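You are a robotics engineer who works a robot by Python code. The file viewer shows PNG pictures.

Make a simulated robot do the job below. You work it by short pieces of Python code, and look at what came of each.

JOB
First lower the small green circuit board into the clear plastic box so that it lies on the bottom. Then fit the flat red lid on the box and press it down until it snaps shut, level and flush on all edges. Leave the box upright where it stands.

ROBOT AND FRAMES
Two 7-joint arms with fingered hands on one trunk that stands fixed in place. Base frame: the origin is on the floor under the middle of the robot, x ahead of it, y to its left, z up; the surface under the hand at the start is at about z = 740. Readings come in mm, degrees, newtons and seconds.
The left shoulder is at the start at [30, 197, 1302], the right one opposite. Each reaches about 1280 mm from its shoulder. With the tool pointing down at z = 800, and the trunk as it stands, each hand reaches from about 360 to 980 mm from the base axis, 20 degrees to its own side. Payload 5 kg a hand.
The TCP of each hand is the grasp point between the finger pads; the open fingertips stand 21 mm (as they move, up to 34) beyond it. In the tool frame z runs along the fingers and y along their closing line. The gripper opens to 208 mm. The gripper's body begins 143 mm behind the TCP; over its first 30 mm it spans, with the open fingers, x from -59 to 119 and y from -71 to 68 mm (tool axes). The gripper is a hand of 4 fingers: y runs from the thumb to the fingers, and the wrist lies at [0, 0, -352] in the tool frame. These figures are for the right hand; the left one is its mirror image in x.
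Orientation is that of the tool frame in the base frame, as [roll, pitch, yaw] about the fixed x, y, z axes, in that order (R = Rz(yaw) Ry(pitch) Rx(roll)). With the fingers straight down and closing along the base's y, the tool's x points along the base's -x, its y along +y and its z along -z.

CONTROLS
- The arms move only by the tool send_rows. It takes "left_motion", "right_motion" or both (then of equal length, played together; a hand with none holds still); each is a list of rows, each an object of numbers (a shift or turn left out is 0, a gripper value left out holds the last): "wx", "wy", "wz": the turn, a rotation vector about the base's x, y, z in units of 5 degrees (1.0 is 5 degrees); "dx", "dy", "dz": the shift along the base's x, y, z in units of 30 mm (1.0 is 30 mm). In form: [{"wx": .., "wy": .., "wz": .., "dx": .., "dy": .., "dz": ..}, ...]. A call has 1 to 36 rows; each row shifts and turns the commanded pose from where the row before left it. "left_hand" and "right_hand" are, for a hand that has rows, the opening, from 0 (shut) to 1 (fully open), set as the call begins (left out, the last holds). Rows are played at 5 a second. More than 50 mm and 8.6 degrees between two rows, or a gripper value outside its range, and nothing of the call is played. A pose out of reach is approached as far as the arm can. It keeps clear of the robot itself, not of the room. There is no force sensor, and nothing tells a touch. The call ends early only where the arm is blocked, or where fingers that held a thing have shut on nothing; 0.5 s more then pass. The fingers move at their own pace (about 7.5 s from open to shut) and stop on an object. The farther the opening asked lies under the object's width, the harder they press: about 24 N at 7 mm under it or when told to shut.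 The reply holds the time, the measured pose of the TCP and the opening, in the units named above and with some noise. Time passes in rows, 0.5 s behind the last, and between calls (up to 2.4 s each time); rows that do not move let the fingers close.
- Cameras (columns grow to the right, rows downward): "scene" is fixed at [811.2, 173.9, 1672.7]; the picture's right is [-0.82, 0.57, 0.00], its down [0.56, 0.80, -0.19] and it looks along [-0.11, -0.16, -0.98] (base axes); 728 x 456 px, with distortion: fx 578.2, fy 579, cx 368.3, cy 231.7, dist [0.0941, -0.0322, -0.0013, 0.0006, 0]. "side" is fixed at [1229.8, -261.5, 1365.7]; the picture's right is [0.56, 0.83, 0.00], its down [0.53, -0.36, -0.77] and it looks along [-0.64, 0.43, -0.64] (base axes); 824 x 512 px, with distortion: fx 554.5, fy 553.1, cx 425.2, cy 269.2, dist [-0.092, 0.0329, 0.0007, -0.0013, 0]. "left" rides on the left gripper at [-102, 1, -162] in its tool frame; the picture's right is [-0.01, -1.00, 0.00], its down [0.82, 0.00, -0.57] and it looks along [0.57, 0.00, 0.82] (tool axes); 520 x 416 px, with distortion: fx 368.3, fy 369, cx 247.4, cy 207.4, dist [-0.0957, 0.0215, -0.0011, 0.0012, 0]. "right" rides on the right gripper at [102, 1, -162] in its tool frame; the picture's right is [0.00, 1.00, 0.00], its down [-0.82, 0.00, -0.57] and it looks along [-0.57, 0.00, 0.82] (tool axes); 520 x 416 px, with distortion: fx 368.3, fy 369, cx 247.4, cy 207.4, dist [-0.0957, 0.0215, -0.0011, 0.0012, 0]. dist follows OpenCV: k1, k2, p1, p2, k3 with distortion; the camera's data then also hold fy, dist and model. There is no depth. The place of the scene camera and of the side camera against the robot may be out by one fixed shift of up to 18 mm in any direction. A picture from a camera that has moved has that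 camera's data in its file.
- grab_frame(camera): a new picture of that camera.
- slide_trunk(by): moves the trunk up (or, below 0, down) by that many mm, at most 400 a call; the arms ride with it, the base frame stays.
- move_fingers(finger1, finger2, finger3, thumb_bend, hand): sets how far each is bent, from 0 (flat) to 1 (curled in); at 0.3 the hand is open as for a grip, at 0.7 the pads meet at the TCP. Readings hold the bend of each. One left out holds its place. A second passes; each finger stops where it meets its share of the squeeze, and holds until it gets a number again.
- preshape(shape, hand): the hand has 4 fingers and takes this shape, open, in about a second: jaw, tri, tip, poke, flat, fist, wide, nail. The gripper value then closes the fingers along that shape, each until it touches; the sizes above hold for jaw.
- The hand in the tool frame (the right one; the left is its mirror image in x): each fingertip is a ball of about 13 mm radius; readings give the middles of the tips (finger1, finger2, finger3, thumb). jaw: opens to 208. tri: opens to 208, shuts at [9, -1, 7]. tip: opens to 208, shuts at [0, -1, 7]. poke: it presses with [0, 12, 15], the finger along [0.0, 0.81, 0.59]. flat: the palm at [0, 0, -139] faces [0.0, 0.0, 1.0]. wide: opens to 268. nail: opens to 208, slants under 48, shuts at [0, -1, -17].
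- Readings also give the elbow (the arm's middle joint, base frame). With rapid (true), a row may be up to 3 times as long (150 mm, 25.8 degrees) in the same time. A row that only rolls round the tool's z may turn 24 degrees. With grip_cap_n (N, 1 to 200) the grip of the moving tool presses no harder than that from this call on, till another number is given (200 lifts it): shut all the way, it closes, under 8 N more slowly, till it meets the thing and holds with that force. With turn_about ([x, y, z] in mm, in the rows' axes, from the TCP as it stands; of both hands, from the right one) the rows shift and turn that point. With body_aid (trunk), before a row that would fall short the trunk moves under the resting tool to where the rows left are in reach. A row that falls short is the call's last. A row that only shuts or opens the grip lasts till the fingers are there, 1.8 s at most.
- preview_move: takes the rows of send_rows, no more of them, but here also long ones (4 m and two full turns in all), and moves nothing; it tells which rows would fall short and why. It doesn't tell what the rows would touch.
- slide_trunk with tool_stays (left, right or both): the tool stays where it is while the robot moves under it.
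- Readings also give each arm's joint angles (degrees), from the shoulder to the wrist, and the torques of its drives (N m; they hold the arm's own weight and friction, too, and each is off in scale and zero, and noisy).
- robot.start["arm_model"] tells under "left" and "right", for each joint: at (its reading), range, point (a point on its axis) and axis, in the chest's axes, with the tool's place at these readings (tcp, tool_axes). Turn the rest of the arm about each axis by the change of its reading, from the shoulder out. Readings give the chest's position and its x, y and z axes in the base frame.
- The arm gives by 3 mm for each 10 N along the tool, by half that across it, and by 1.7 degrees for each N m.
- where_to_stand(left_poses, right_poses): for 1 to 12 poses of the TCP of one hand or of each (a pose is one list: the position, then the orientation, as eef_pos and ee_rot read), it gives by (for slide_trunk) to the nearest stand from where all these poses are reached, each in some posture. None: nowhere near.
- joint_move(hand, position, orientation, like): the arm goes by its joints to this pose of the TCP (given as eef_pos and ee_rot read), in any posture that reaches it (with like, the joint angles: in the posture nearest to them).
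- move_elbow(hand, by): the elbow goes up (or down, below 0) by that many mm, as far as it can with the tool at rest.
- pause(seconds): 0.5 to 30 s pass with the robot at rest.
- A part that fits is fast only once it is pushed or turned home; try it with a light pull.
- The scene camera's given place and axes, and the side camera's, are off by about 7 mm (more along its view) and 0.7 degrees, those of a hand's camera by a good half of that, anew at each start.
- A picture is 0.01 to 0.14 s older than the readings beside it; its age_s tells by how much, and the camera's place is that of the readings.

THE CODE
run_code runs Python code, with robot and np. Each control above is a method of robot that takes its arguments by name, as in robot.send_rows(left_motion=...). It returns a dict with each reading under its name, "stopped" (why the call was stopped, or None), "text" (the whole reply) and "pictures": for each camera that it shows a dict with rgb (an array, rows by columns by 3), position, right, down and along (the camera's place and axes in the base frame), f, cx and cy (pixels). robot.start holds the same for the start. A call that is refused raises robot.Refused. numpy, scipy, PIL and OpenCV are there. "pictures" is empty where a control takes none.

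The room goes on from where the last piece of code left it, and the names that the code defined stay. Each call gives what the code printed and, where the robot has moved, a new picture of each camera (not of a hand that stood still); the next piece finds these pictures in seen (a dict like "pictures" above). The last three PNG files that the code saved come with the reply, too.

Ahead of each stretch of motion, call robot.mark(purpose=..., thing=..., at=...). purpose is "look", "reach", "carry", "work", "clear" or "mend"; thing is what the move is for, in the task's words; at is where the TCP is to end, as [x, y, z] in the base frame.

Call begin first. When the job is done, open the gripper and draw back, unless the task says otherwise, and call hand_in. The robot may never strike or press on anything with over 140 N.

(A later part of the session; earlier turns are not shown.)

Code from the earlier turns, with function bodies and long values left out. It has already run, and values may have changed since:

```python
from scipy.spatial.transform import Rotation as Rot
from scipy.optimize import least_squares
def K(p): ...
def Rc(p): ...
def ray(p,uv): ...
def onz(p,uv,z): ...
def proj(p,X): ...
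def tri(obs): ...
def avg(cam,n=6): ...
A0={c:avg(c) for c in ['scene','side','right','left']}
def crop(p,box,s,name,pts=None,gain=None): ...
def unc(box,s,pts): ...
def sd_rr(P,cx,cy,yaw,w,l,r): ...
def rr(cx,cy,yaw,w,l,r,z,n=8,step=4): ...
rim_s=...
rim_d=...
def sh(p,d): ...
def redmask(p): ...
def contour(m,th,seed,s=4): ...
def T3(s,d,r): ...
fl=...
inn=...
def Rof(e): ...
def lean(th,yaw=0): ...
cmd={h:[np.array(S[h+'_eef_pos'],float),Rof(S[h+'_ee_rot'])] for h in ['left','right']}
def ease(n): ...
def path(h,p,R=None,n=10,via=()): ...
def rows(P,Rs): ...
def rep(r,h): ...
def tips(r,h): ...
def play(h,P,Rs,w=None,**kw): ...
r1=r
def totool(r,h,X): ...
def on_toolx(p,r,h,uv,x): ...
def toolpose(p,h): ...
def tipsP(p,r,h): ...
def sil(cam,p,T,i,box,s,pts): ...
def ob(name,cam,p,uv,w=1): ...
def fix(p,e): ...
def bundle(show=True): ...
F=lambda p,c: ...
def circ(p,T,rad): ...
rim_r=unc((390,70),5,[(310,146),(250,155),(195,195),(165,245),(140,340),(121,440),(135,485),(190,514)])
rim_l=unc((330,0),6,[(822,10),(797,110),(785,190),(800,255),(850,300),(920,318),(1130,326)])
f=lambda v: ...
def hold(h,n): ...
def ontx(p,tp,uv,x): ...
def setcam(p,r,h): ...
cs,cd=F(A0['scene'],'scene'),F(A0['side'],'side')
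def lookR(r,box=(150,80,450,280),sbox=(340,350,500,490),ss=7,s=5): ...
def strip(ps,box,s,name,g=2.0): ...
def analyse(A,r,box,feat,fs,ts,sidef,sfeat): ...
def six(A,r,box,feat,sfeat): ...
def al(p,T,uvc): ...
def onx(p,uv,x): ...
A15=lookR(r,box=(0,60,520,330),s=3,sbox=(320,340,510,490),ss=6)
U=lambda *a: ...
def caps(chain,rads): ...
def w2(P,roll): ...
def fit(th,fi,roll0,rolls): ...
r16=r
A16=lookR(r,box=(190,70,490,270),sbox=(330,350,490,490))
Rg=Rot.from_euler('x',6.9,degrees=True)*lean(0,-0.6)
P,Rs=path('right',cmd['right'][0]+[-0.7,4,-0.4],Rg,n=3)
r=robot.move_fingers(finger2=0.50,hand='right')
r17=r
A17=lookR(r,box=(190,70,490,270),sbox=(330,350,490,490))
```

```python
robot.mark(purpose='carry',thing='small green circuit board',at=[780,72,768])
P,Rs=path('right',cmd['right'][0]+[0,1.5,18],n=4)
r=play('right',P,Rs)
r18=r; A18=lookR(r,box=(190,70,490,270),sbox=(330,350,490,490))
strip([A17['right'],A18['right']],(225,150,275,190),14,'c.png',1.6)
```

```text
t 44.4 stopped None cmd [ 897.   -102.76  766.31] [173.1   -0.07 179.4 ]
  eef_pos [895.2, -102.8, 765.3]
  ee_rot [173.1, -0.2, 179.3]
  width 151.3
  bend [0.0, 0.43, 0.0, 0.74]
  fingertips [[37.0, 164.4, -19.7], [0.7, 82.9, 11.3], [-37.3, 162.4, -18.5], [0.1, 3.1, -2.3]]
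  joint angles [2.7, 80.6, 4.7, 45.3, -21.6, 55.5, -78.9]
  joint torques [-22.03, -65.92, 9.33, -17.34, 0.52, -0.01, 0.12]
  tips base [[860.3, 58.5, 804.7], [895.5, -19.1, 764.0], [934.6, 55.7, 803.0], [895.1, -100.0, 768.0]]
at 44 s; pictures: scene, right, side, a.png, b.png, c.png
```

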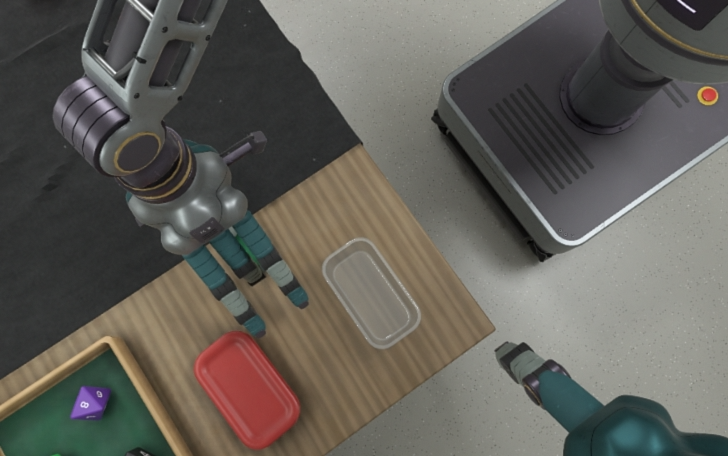

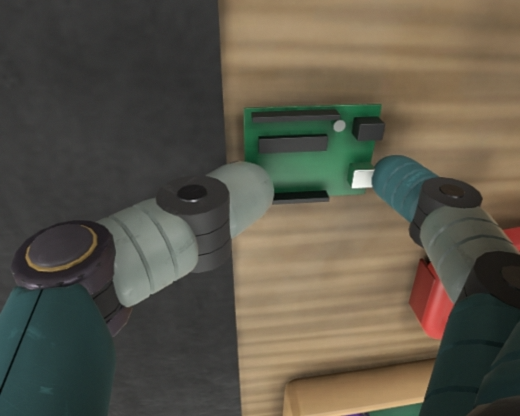

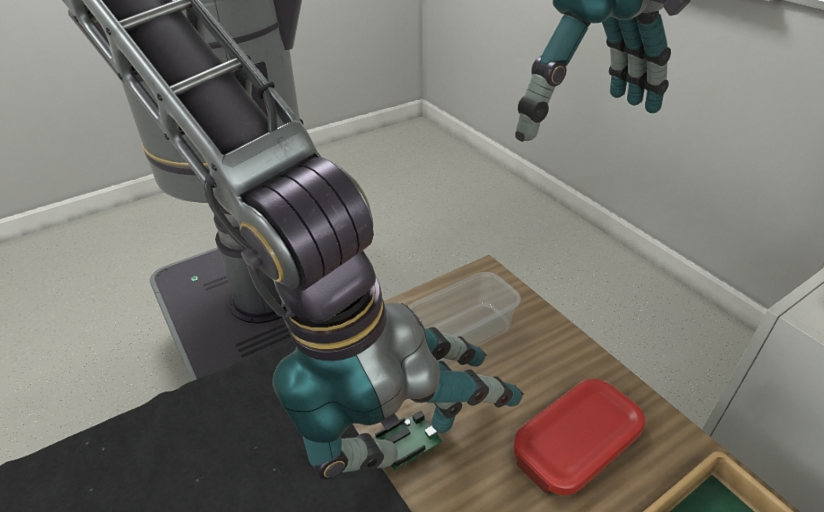

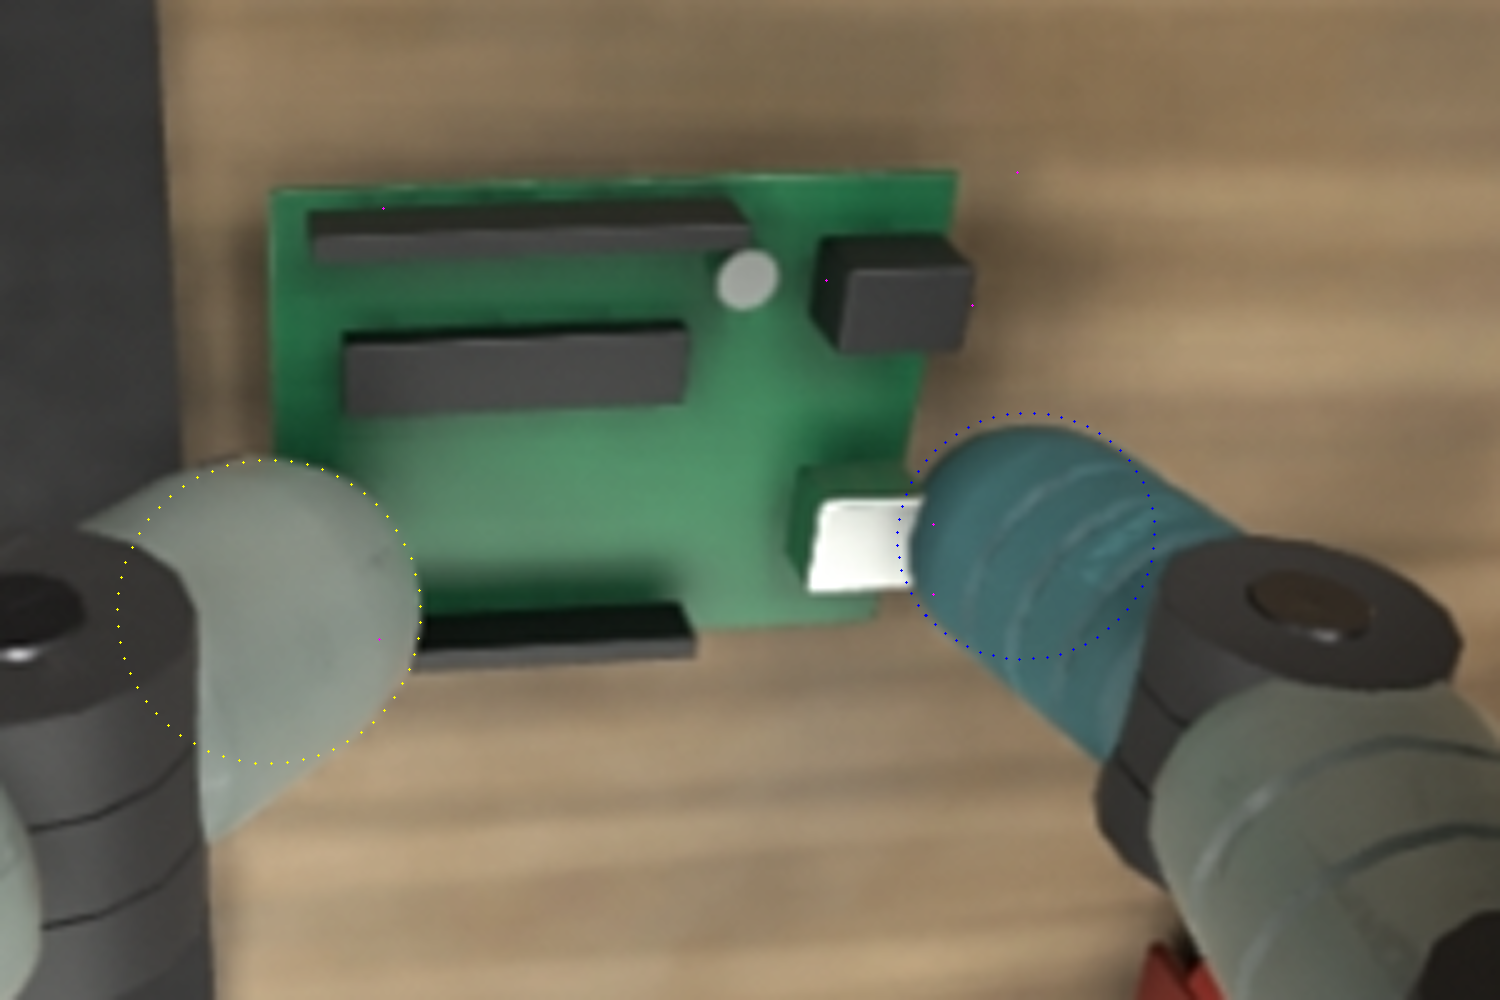

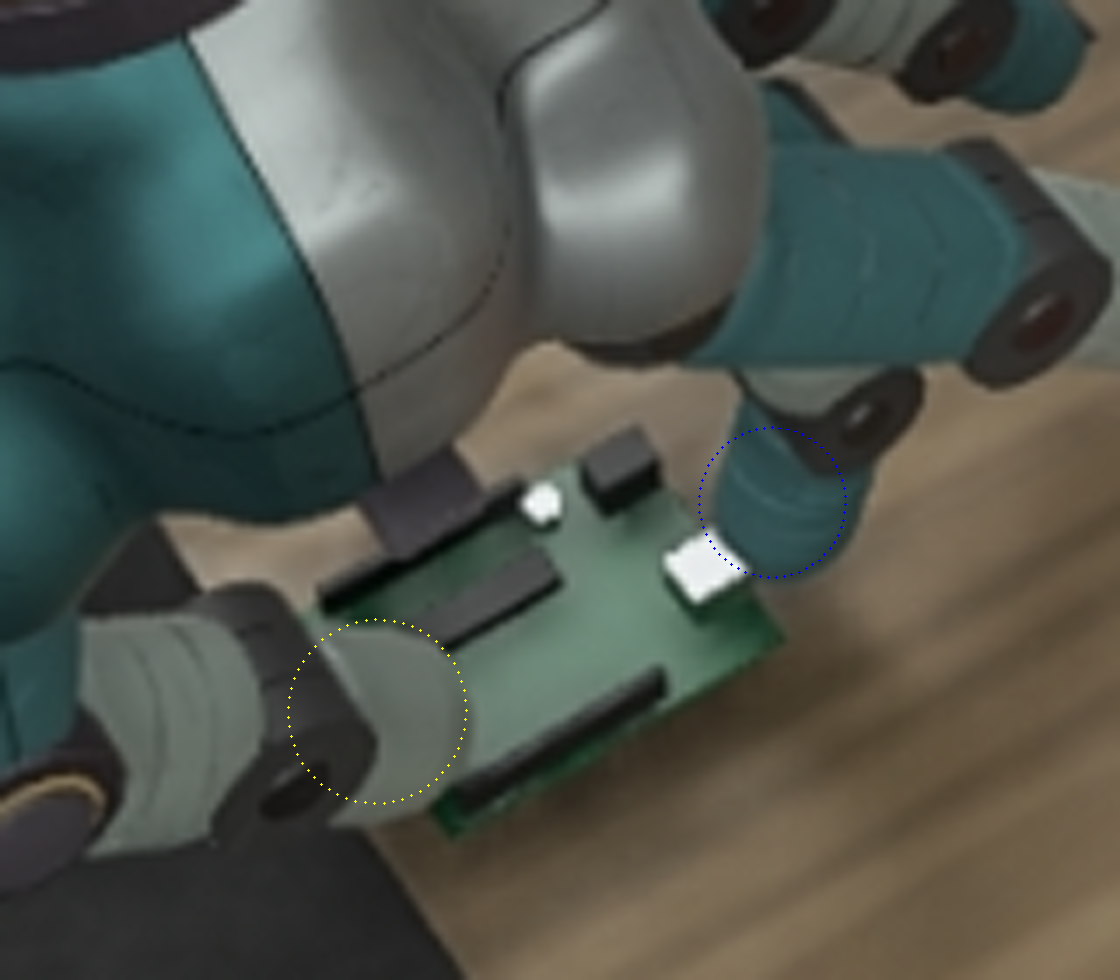

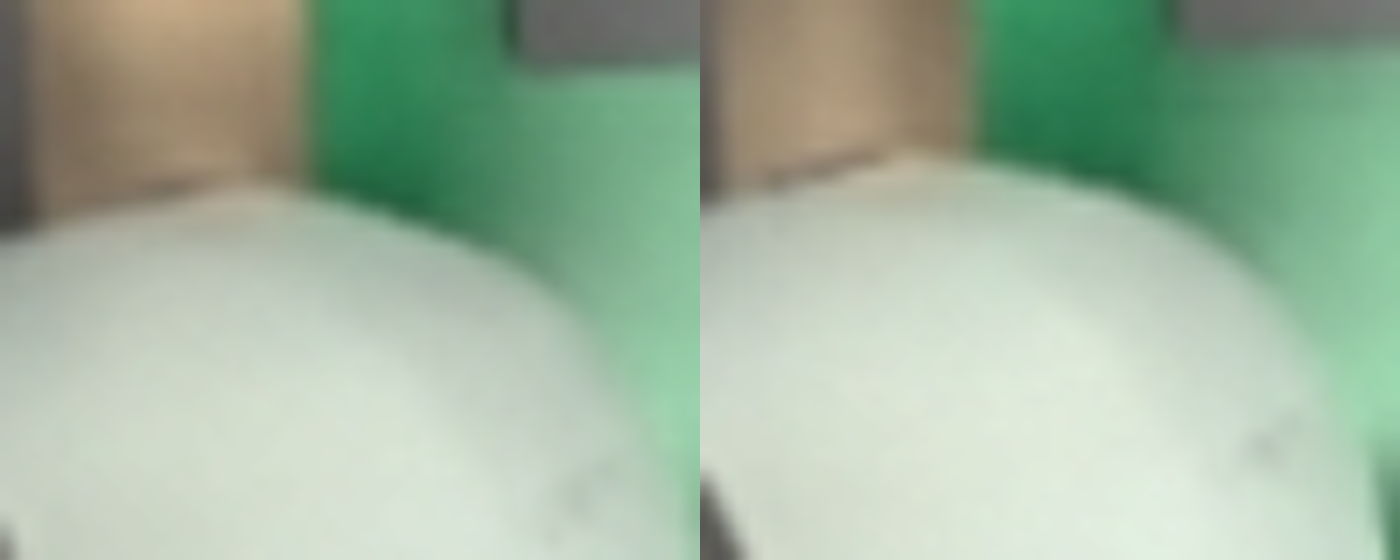

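```python
analyse(A18,r18,(190,70),dict(c1=(269,189),c3=(870,618),c4=(959,170),cap=(748,280),jack=(906,309)),[(911,548),(1042,426),(952,459)],[(423,608),(268,457),(380,503)],0,0)
f=lambda v: np.r_[sd_rr(onz(cs,rim_s,v[6]),*v[:6]),sd_rr(onz(cd,rim_d,v[6]),*v[:6])-0.7,sd_rr(onz(F(A0['right'],'right'),rim_r,v[6]),*v[:6])-0.5,sd_rr(onz(F(A0['left'],'left'),rim_l,v[6]),*v[:6])]
o=least_squares(f,[760,120,0,90,160,20,800]); BOX=o.x; print('rim',BOX,np.std(o.fun))
print('floor',least_squares(lambda v: sd_rr(onz(cs,fl,742),*v),[768,113,0,70,140,15]).x)
print('inner',least_squares(lambda v: sd_rr(onz(cs,inn,BOX[6]),*v),[768,113,0,70,140,15]).x)
tp1=(np.array(r1['right_eef_pos']),Rof(r1['right_ee_rot']))
idle=ontx(cd,tp1,unc((340,290),5,[(1100,247),(995,173),(785,85)]),-53.5); print(idle)
p=F(A18['right'],'right'); tp=(np.array(r18['right_eef_pos']),Rof(r18['right_ee_rot']))
tD=ontx(p,tp,[(193,191.5)],17)[0]; tP=ontx(p,tp,[(61,246)],20)[0]; fD=ontx(p,tp,[(451.5,190)],17)[0]; print(tD,tP,fD)
TH=[(3.3,-1.8),tD,tP]; FI=[(84,10.4),fD,(90.5,-79)]
fit(TH,FI,5.7,[0,-2,-4,-6,-8])
```

```text
board [884.81 -63.55 752.91  -1.38] res 0.64469854464528 TCP above board [ 10.39 -39.25  12.39]
  finger tool [83.99 10.06] rel board [11.42 45.33 12.49] [-0.02 -0.03  0.04]
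  thumb tool [ 3.55 -1.35] rel board [ 10.44 -35.9   14.15] [ 0.04  0.04 -0.05]
rim [770.7  110.27   0.34  90.99 163.7   26.05 796.94] 0.7584471345965954
floor [771.59 109.86  -0.12  64.81 138.53  16.8 ]
inner [771.52 110.92   0.1   79.38 152.93  21.2 ]
[[ 139.5   -51.59]
 [ 103.8   -92.56]
 [  44.29 -146.07]]
[-17.11 -28.21] [-56.43 -66.06] [ 91.5  -27.41]
roll 0 tilt -5.7 thumb end 8.2 finger end 0.0 TCP y range -30.4 -29.6 TCP z 23.4
roll -2 tilt -7.7 thumb end 11.0 finger end 0.0 TCP y range -35.9 -30.6 TCP z 26.3
roll -4 tilt -9.7 thumb end 13.8 finger end 0.0 TCP y range -41.2 -31.4 TCP z 29.2
roll -6 tilt -11.7 thumb end 16.6 finger end 0.0 TCP y range -45.4 -32.1 TCP z 32.1
roll -8 tilt -13.7 thumb end 19.3 finger end 0.0 TCP y range -49.1 -32.8 TCP z 35.0
at 44 s; pictures: none, as the robot has not moved
```

```python
Rb=Rot.from_euler('x',-3,degrees=True)*lean(0,0.4)
P,Rs=path('right',[780.5,75.7,822],Rb,n=16,via=[[897,-102.8,880],[780.5,75.7,895]])
print(np.array(P).round())
r=play('right',P,Rs)
r19=r; A19=lookR(r,box=(100,0,520,270),s=3,sbox=(380,220,570,380),ss=6)
```

```text
[[ 897. -103.  766.]
 [ 897. -103.  770.]
 [ 896. -102.  780.]
 [ 894.  -98.  795.]
 [ 889.  -91.  812.]
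 [ 881.  -78.  830.]
 [ 869.  -60.  845.]
 [ 855.  -38.  857.]
 [ 839.  -14.  864.]
 [ 823.   11.  867.]
 [ 808.   33.  865.]
 [ 796.   51.  858.]
 [ 788.   64.  850.]
 [ 783.   71.  840.]
 [ 781.   75.  831.]
 [ 781.   76.  824.]
 [ 780.   76.  822.]]
t 48.0 stopped None cmd [780.5  75.7 822. ] [-177.     -0.02 -179.6 ]
  eef_pos [779.9, 77.3, 821.5]
  ee_rot [-177.0, 0.0, -179.7]
  width 151.4
  bend [0.0, 0.43, 0.0, 0.73]
  fingertips [[37.0, 164.4, -19.7], [0.7, 82.9, 11.3], [-37.3, 162.4, -18.5], [0.1, 3.2, -1.3]]
  joint angles [-18.6, 72.6, -2.6, 68.7, -26.2, 48.9, -53.4]
  joint torques [-18.93, -62.71, 8.02, -13.83, -0.19, 0.22, -0.04]
  tips base [[742.0, 242.3, 832.6], [778.8, 159.5, 805.9], [816.3, 240.6, 831.5], [779.8, 80.6, 822.6]]
at 48 s; pictures: scene, right, side, a.png, b.png
```

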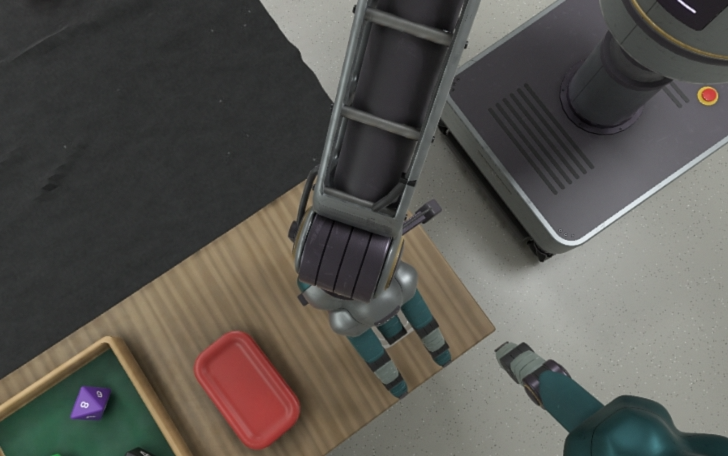

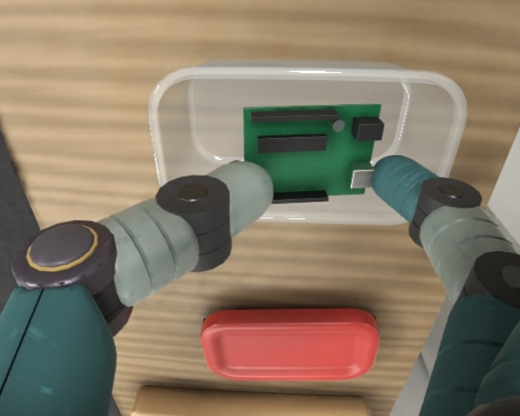

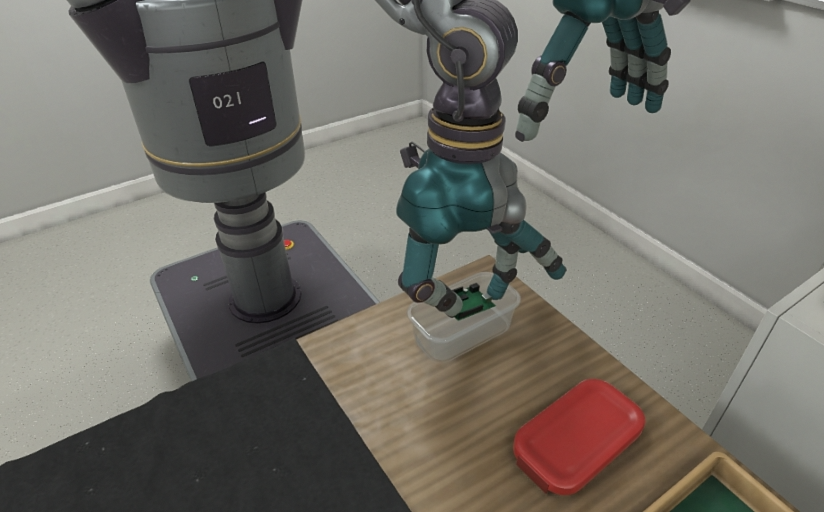

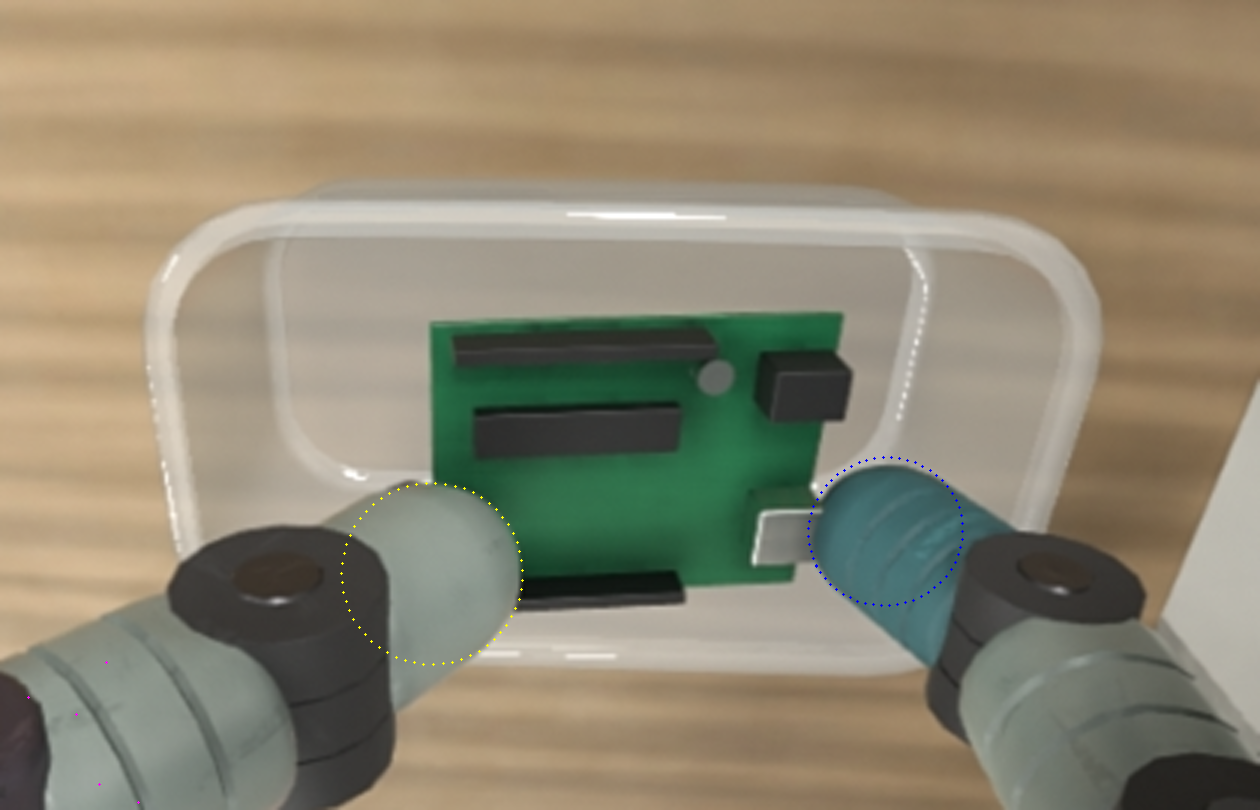

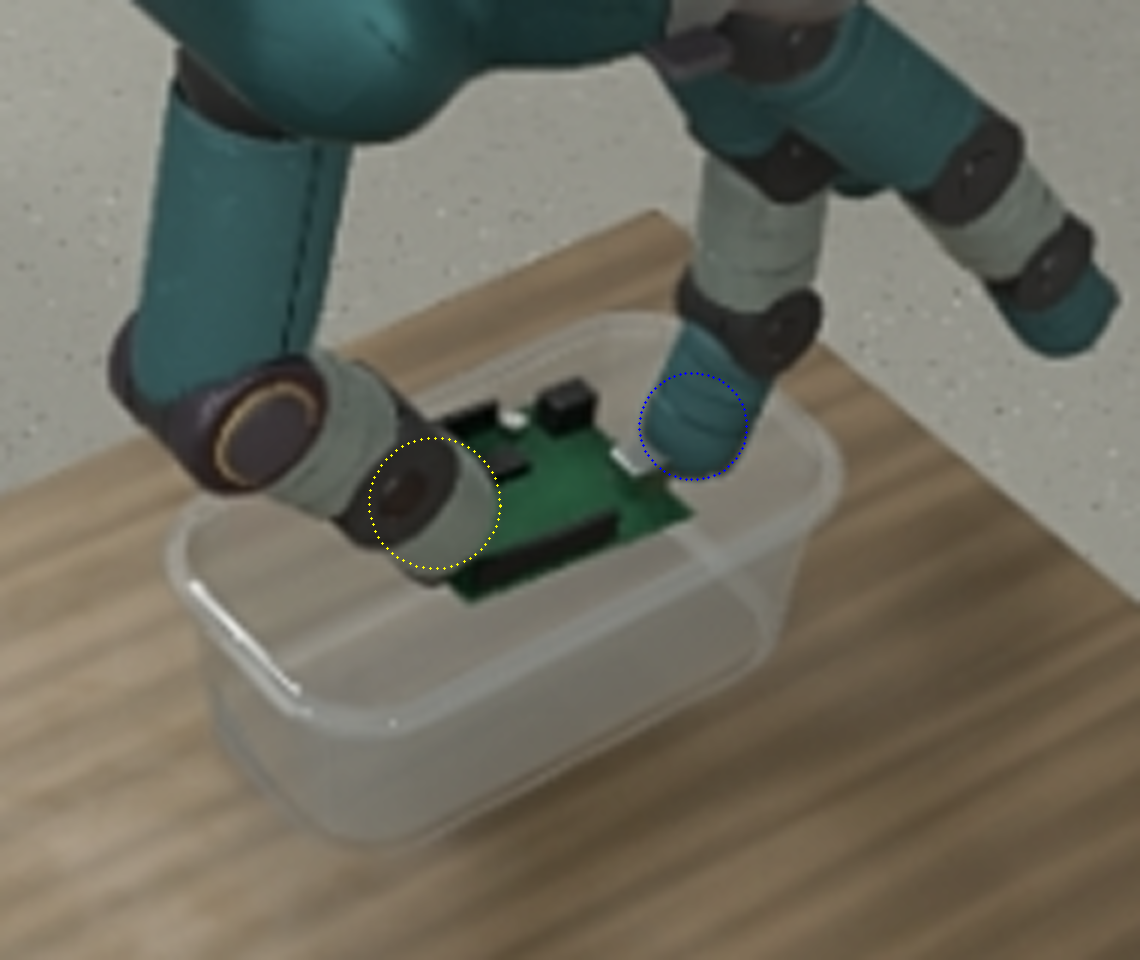

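```python
p=F(A19['right'],'right'); U=lambda *a: unc((100,0),3,a)
rim19=U((178,555),(160,460),(145,340),(150,285),(185,235),(250,204),(400,200),(700,205),(960,210),(1030,222),(1080,262),(1102,325),(1085,410),(1050,525),(900,672),(700,674),(480,668))
inn19=U((198,535),(183,440),(174,340),(185,290),(220,255),(280,238),(600,242),(950,250),(1020,265),(1055,305),(1062,355),(1040,450),(1015,525))
for z in [795,797,799]:
    o=least_squares(lambda v: sd_rr(onz(p,rim19,z),*v),BOX[:6]); print(z,o.x,np.std(o.fun))
    print('  inner y',onz(p,inn19,z)[[0,1,2,10,11,12],1],'x',onz(p,inn19,z)[[6],0])
```

```text
795 [772.97 111.14   0.47  93.61 166.39  27.52] 0.27339404261188543
  inner y [ 33.08  32.81  33.71 186.97 188.38 188.24] x [732.68]
797 [771.97 110.93   0.47  92.58 164.56  27.22] 0.2703868395901005
  inner y [ 33.72  33.45  34.34 185.92 187.31 187.18] x [732.11]
799 [770.96 110.71   0.47  91.55 162.73  26.92] 0.2673796365604343
  inner y [ 34.36  34.1   34.97 184.87 186.25 186.11] x [731.55]
at 48 s; pictures: none, as the robot has not moved
```

```python
Rb=Rot.from_euler('x',-3.5,degrees=True)*lean(0,0.6)
P,Rs=path('right',[780.6,76.5,769.0],Rb,n=9)
r=play('right',P,Rs)
r20=r; A20=lookR(r,box=(80,40,520,310),s=3,sbox=(380,240,570,380),ss=6)
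```

```text
t 50.2 stopped None cmd [780.6  76.5 769. ] [-176.5    -0.04 -179.4 ]
  eef_pos [781.4, 76.4, 775.0]
  ee_rot [-176.6, 0.4, -179.3]
  width 151.1
  bend [0.0, 0.43, 0.0, 0.73]
  fingertips [[37.0, 164.4, -19.7], [0.7, 82.9, 11.3], [-37.3, 162.4, -18.5], [0.1, 3.2, -1.3]]
  joint angles [-18.0, 77.1, -3.1, 66.1, -27.0, 46.8, -53.4]
  joint torques [-17.32, -51.43, 7.23, -11.92, 0.24, -0.72, -0.06]
  tips base [[742.3, 241.2, 784.7], [779.8, 158.5, 758.8], [816.6, 240.1, 784.1], [781.3, 79.7, 776.1]]
at 50 s; pictures: scene, right, side, a.png, b.png
```

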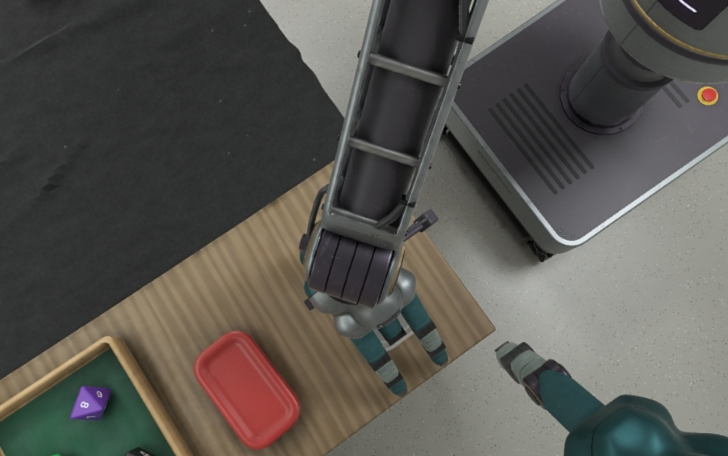

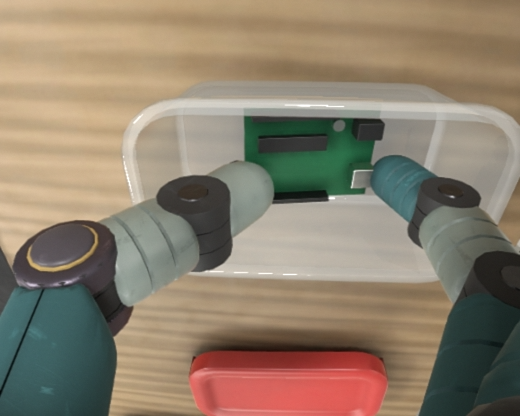

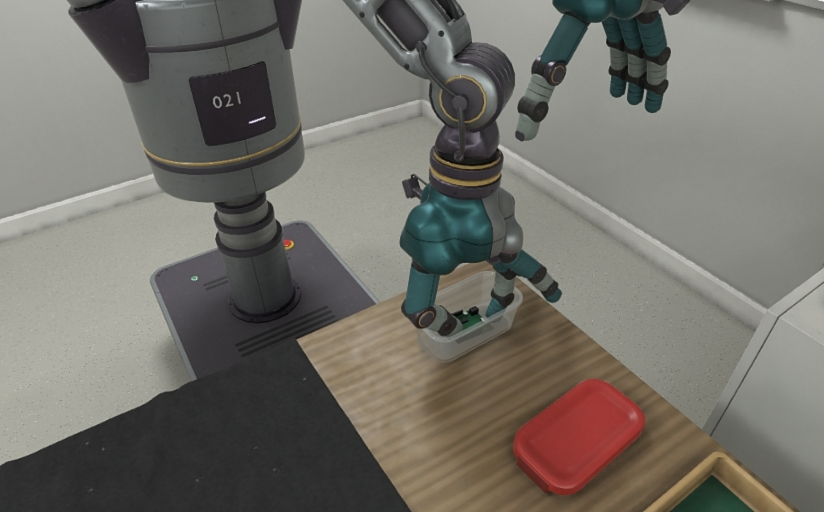

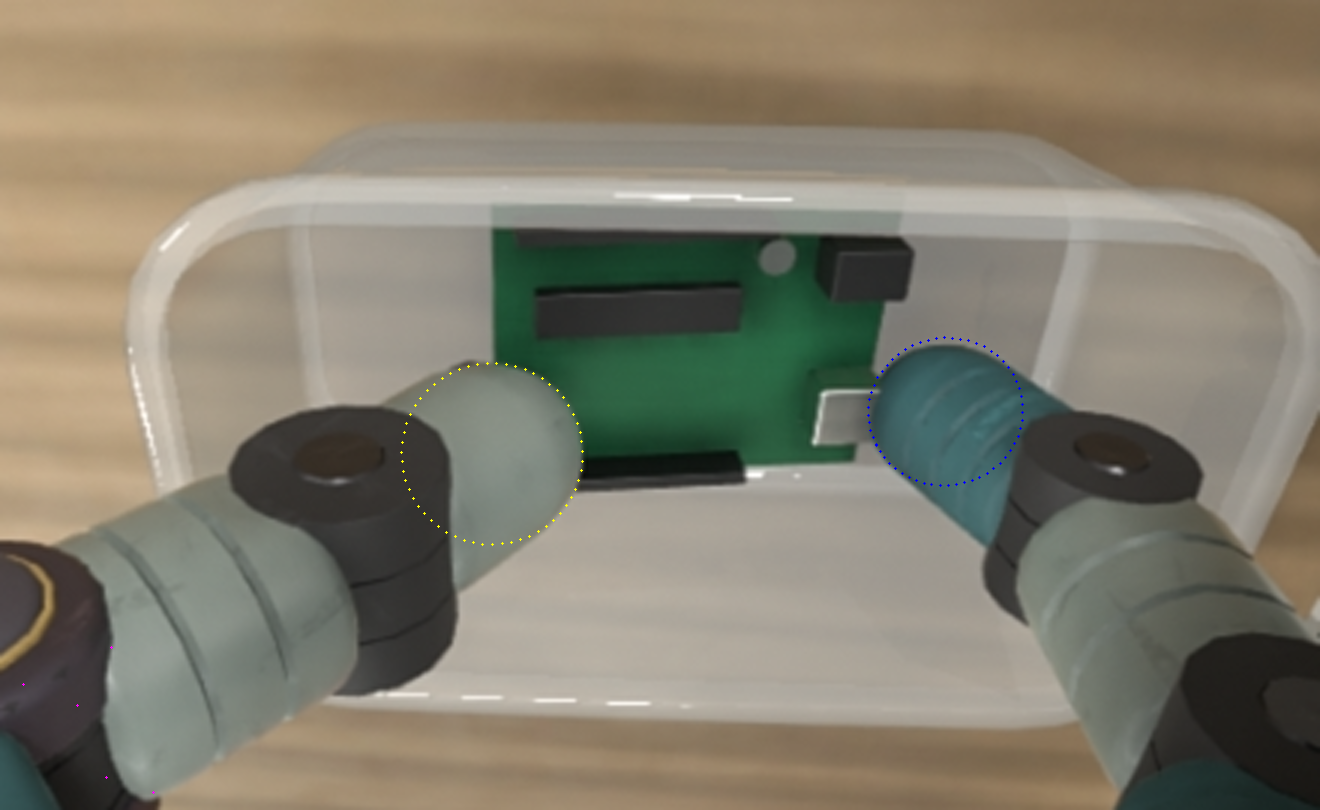

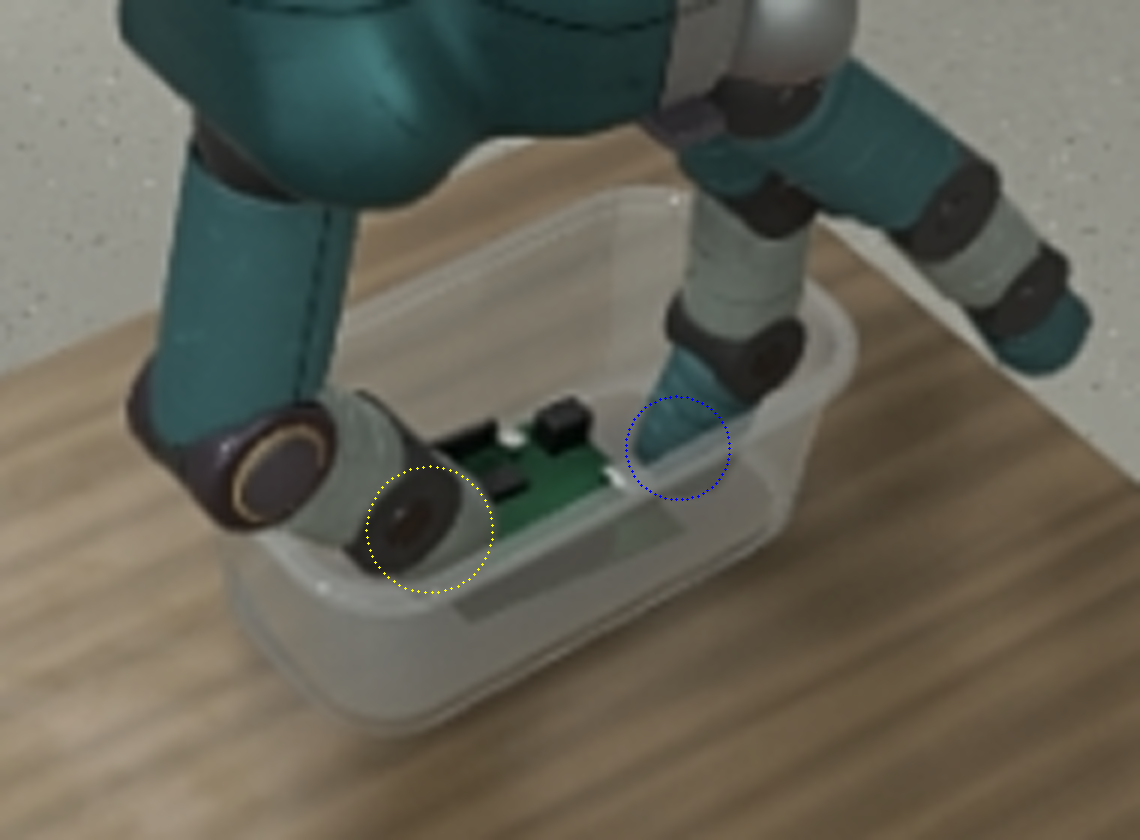

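```python
p=F(A20['right'],'right'); U=lambda *a: unc((80,40),3,a)
rim20=U((158,495),(138,410),(124,320),(135,268),(175,215),(250,179),(400,175),(700,179),(1000,185),(1200,190),(1270,212),(1312,252),(1300,450),(1255,550),(1000,727),(700,721),(400,711))
o=least_squares(lambda v: sd_rr(onz(p,rim20,797),*v),BOX[:6]); print(o.x,np.std(o.fun))
o=least_squares(lambda v: sd_rr(onz(p,rim20,v[3]),*v[:3],92.4,164.2,27),[771,110,0,797]); print(o.x,np.std(o.fun))
rim=rr(*BOX[:6],797); bot=rr(771.5,110,0.3,66,140,17,742)
crop(A20['right'],(80,40,520,310),3,'a.png',pts=[proj(p,rim),proj(p,bot)])
crop(A20['side'],(390,255,540,375),8,'b.png',pts=[proj(cd,rim),proj(cd,bot)],gain=1)
crop(A19['side'],(390,255,540,375),8,'c.png',pts=[proj(cd,rim),proj(cd,bot)],gain=1)
```

```text
[773.26 112.8    1.09  93.56 165.63  27.83] 0.2361214305487629
[772.44 112.64   1.09 798.21] 0.2619469379083275
at 50 s; pictures: a.png, b.png, c.png
```

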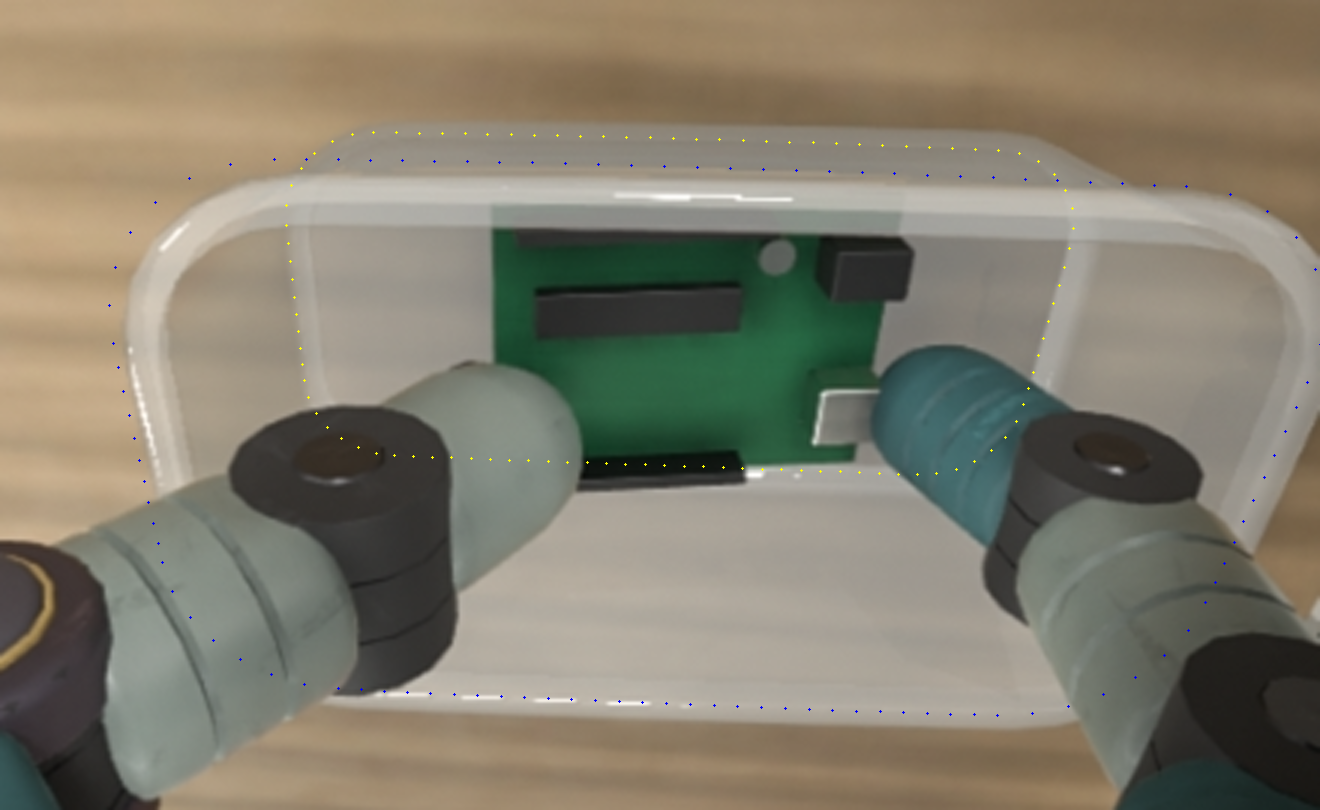

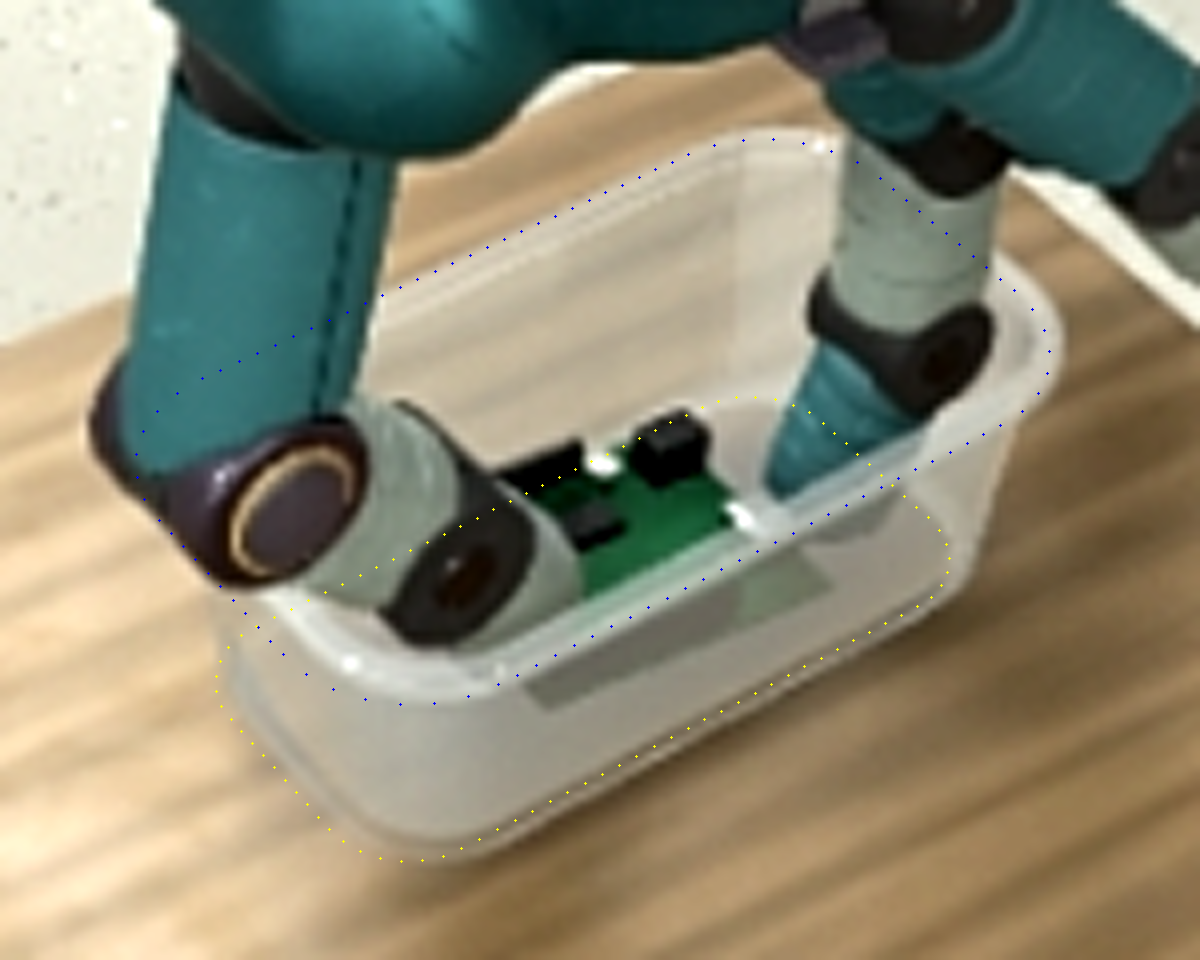

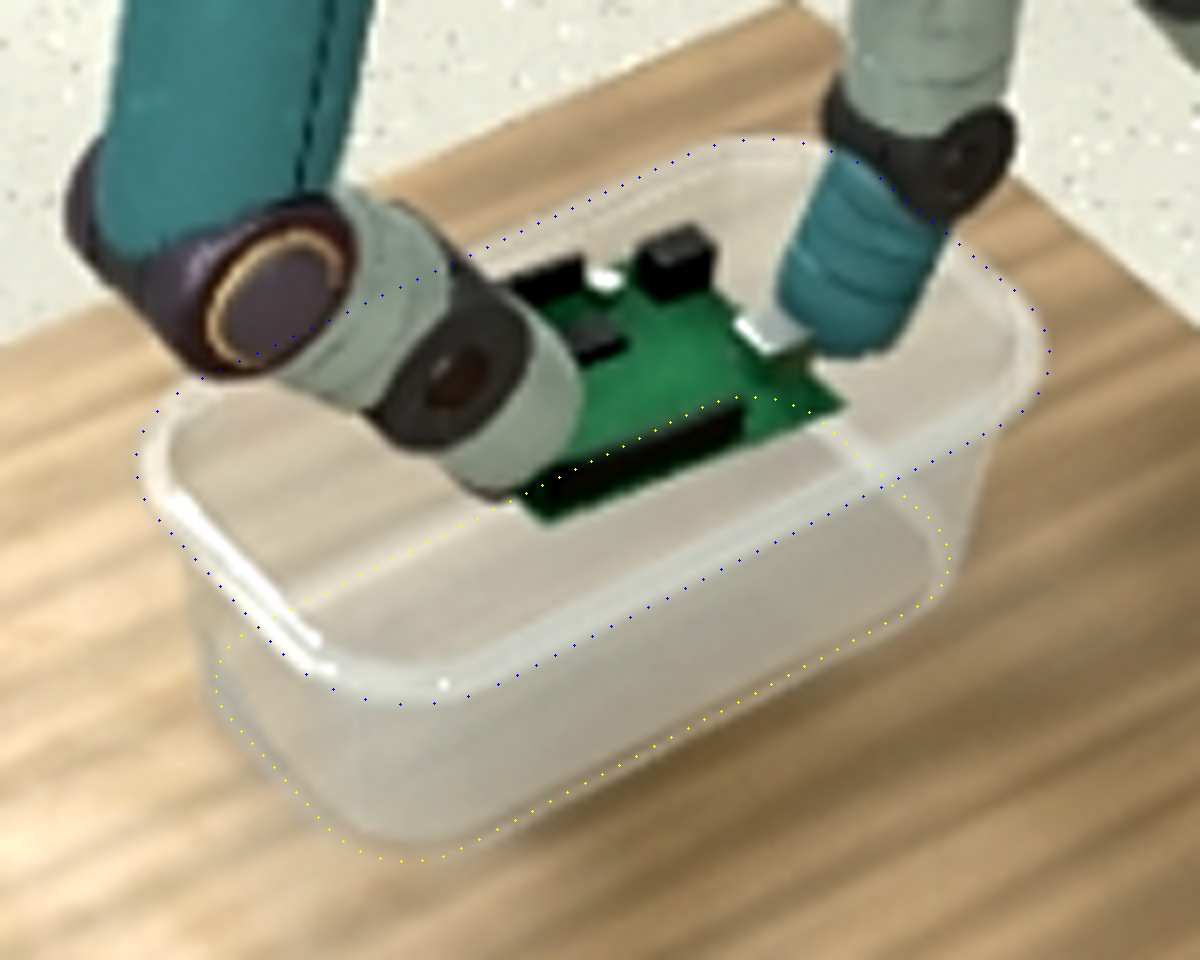

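```python
OT=caps(TH,[15,16.5]); OF=caps(FI,[13,14]); OI=caps([(164,-20),idle[0],idle[1]],[13,14])
def state(roll,y,z):
    o=[]
    for O in (OT,OF):
        W=w2(O,roll)+[y,z]; m=W[:,1]<798.5; o.append((W[m,0].min(),W[m,0].max()))
    W=w2(OI,roll)+[y,z]; di=np.hypot(W[:,0]-196,W[:,1]-798).min()
    print('roll',roll,'thumb out',round(o[0][0],1),'finger out',round(o[1][1],1),'len',round(o[1][1]-o[0][0],1),'finger bottom',round(w2([FI[0]],roll)[0][1]+z-13,1),'nail',round(w2([TH[0]],roll)[0][1]+z-17,1),'idle clear',round(di,1))
state(-3.4,76.4,774.5)
for roll,y,z in [(-6,74,773.6),(-8,73,776.5),(-10,72,779.4),(-12,71,782.2)]: state(roll,y,z)
```

```text
roll -3.4 thumb out 43.9 finger out 183.4 len 139.5 finger bottom 746.1 nail 759.1 idle clear 16.1
roll -6 thumb out 42.9 finger out 182.5 len 139.7 finger bottom 741.5 nail 758.0 idle clear 11.2
roll -8 thumb out 45.9 finger out 182.3 len 136.4 finger bottom 741.5 nail 760.8 idle clear 10.3
roll -10 thumb out 49.0 finger out 182.2 len 133.2 finger bottom 741.6 nail 763.6 idle clear 9.3
roll -12 thumb out 51.0 finger out 181.9 len 130.9 finger bottom 741.6 nail 766.3 idle clear 8.2
at 50 s; pictures: none, as the robot has not moved
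```

```python
Rb=Rot.from_euler('x',-8,degrees=True)*lean(0,0.6)
P,Rs=path('right',[780.6,73.5,775.3],Rb,n=5)
r=play('right',P,Rs)
A21=lookR(r,box=(80,40,520,310),s=3,sbox=(380,240,570,380),ss=6); r21=r
crop(A21['side'],(380,240,570,380),6,'c.png')
robot.mark(purpose='clear',thing='small green circuit board',at=[700,-130,930])
r=robot.move_fingers(thumb_bend=0.745,hand='right'); rep(r,'right')
r22=r; A22=lookR(r,box=(80,40,520,310),s=3,sbox=(380,240,570,380),ss=6)
```

```text
t 51.5 stopped None cmd [780.6  73.5 775.3] [-172.     -0.08 -179.41]
  eef_pos [781.2, 75.4, 778.6]
  ee_rot [-173.4, 0.2, -179.1]
  width 151.0
  bend [0.0, 0.43, 0.0, 0.73]
  fingertips [[37.0, 164.4, -19.7], [-0.1, 83.5, 9.7], [-37.3, 162.4, -18.5], [0.1, 3.2, -1.3]]
  joint angles [-19.9, 78.0, -4.5, 64.3, -27.6, 49.7, -52.0]
  joint torques [-18.18, -56.73, 6.18, -11.34, -0.73, 0.69, -0.04]
  tips base [[741.6, 240.4, 779.1], [780.1, 157.2, 759.4], [815.9, 239.4, 778.4], [781.0, 78.7, 779.5]]
t 52.8 stopped None cmd [780.6  73.5 775.3] [-172.     -0.08 -179.41]
  eef_pos [780.9, 79.5, 781.1]
  ee_rot [-172.5, 0.0, -179.0]
  width 162.1
  bend [0.0, 0.45, 0.0, 0.73]
  fingertips [[37.0, 164.4, -19.7], [-0.5, 76.8, 10.4], [-37.3, 162.4, -18.5], [0.3, -7.8, 2.8]]
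  joint angles [-20.6, 78.5, -5.0, 63.6, -27.8, 50.5, -51.5]
  joint torques [-15.16, -54.09, 5.66, -10.75, -0.94, 1.07, 0.15]
  tips base [[741.0, 244.4, 779.2], [780.1, 154.3, 760.8], [815.3, 243.6, 778.2], [780.7, 71.4, 779.3]]
at 53 s; pictures: scene, right, side, c.png, a.png, b.png
```

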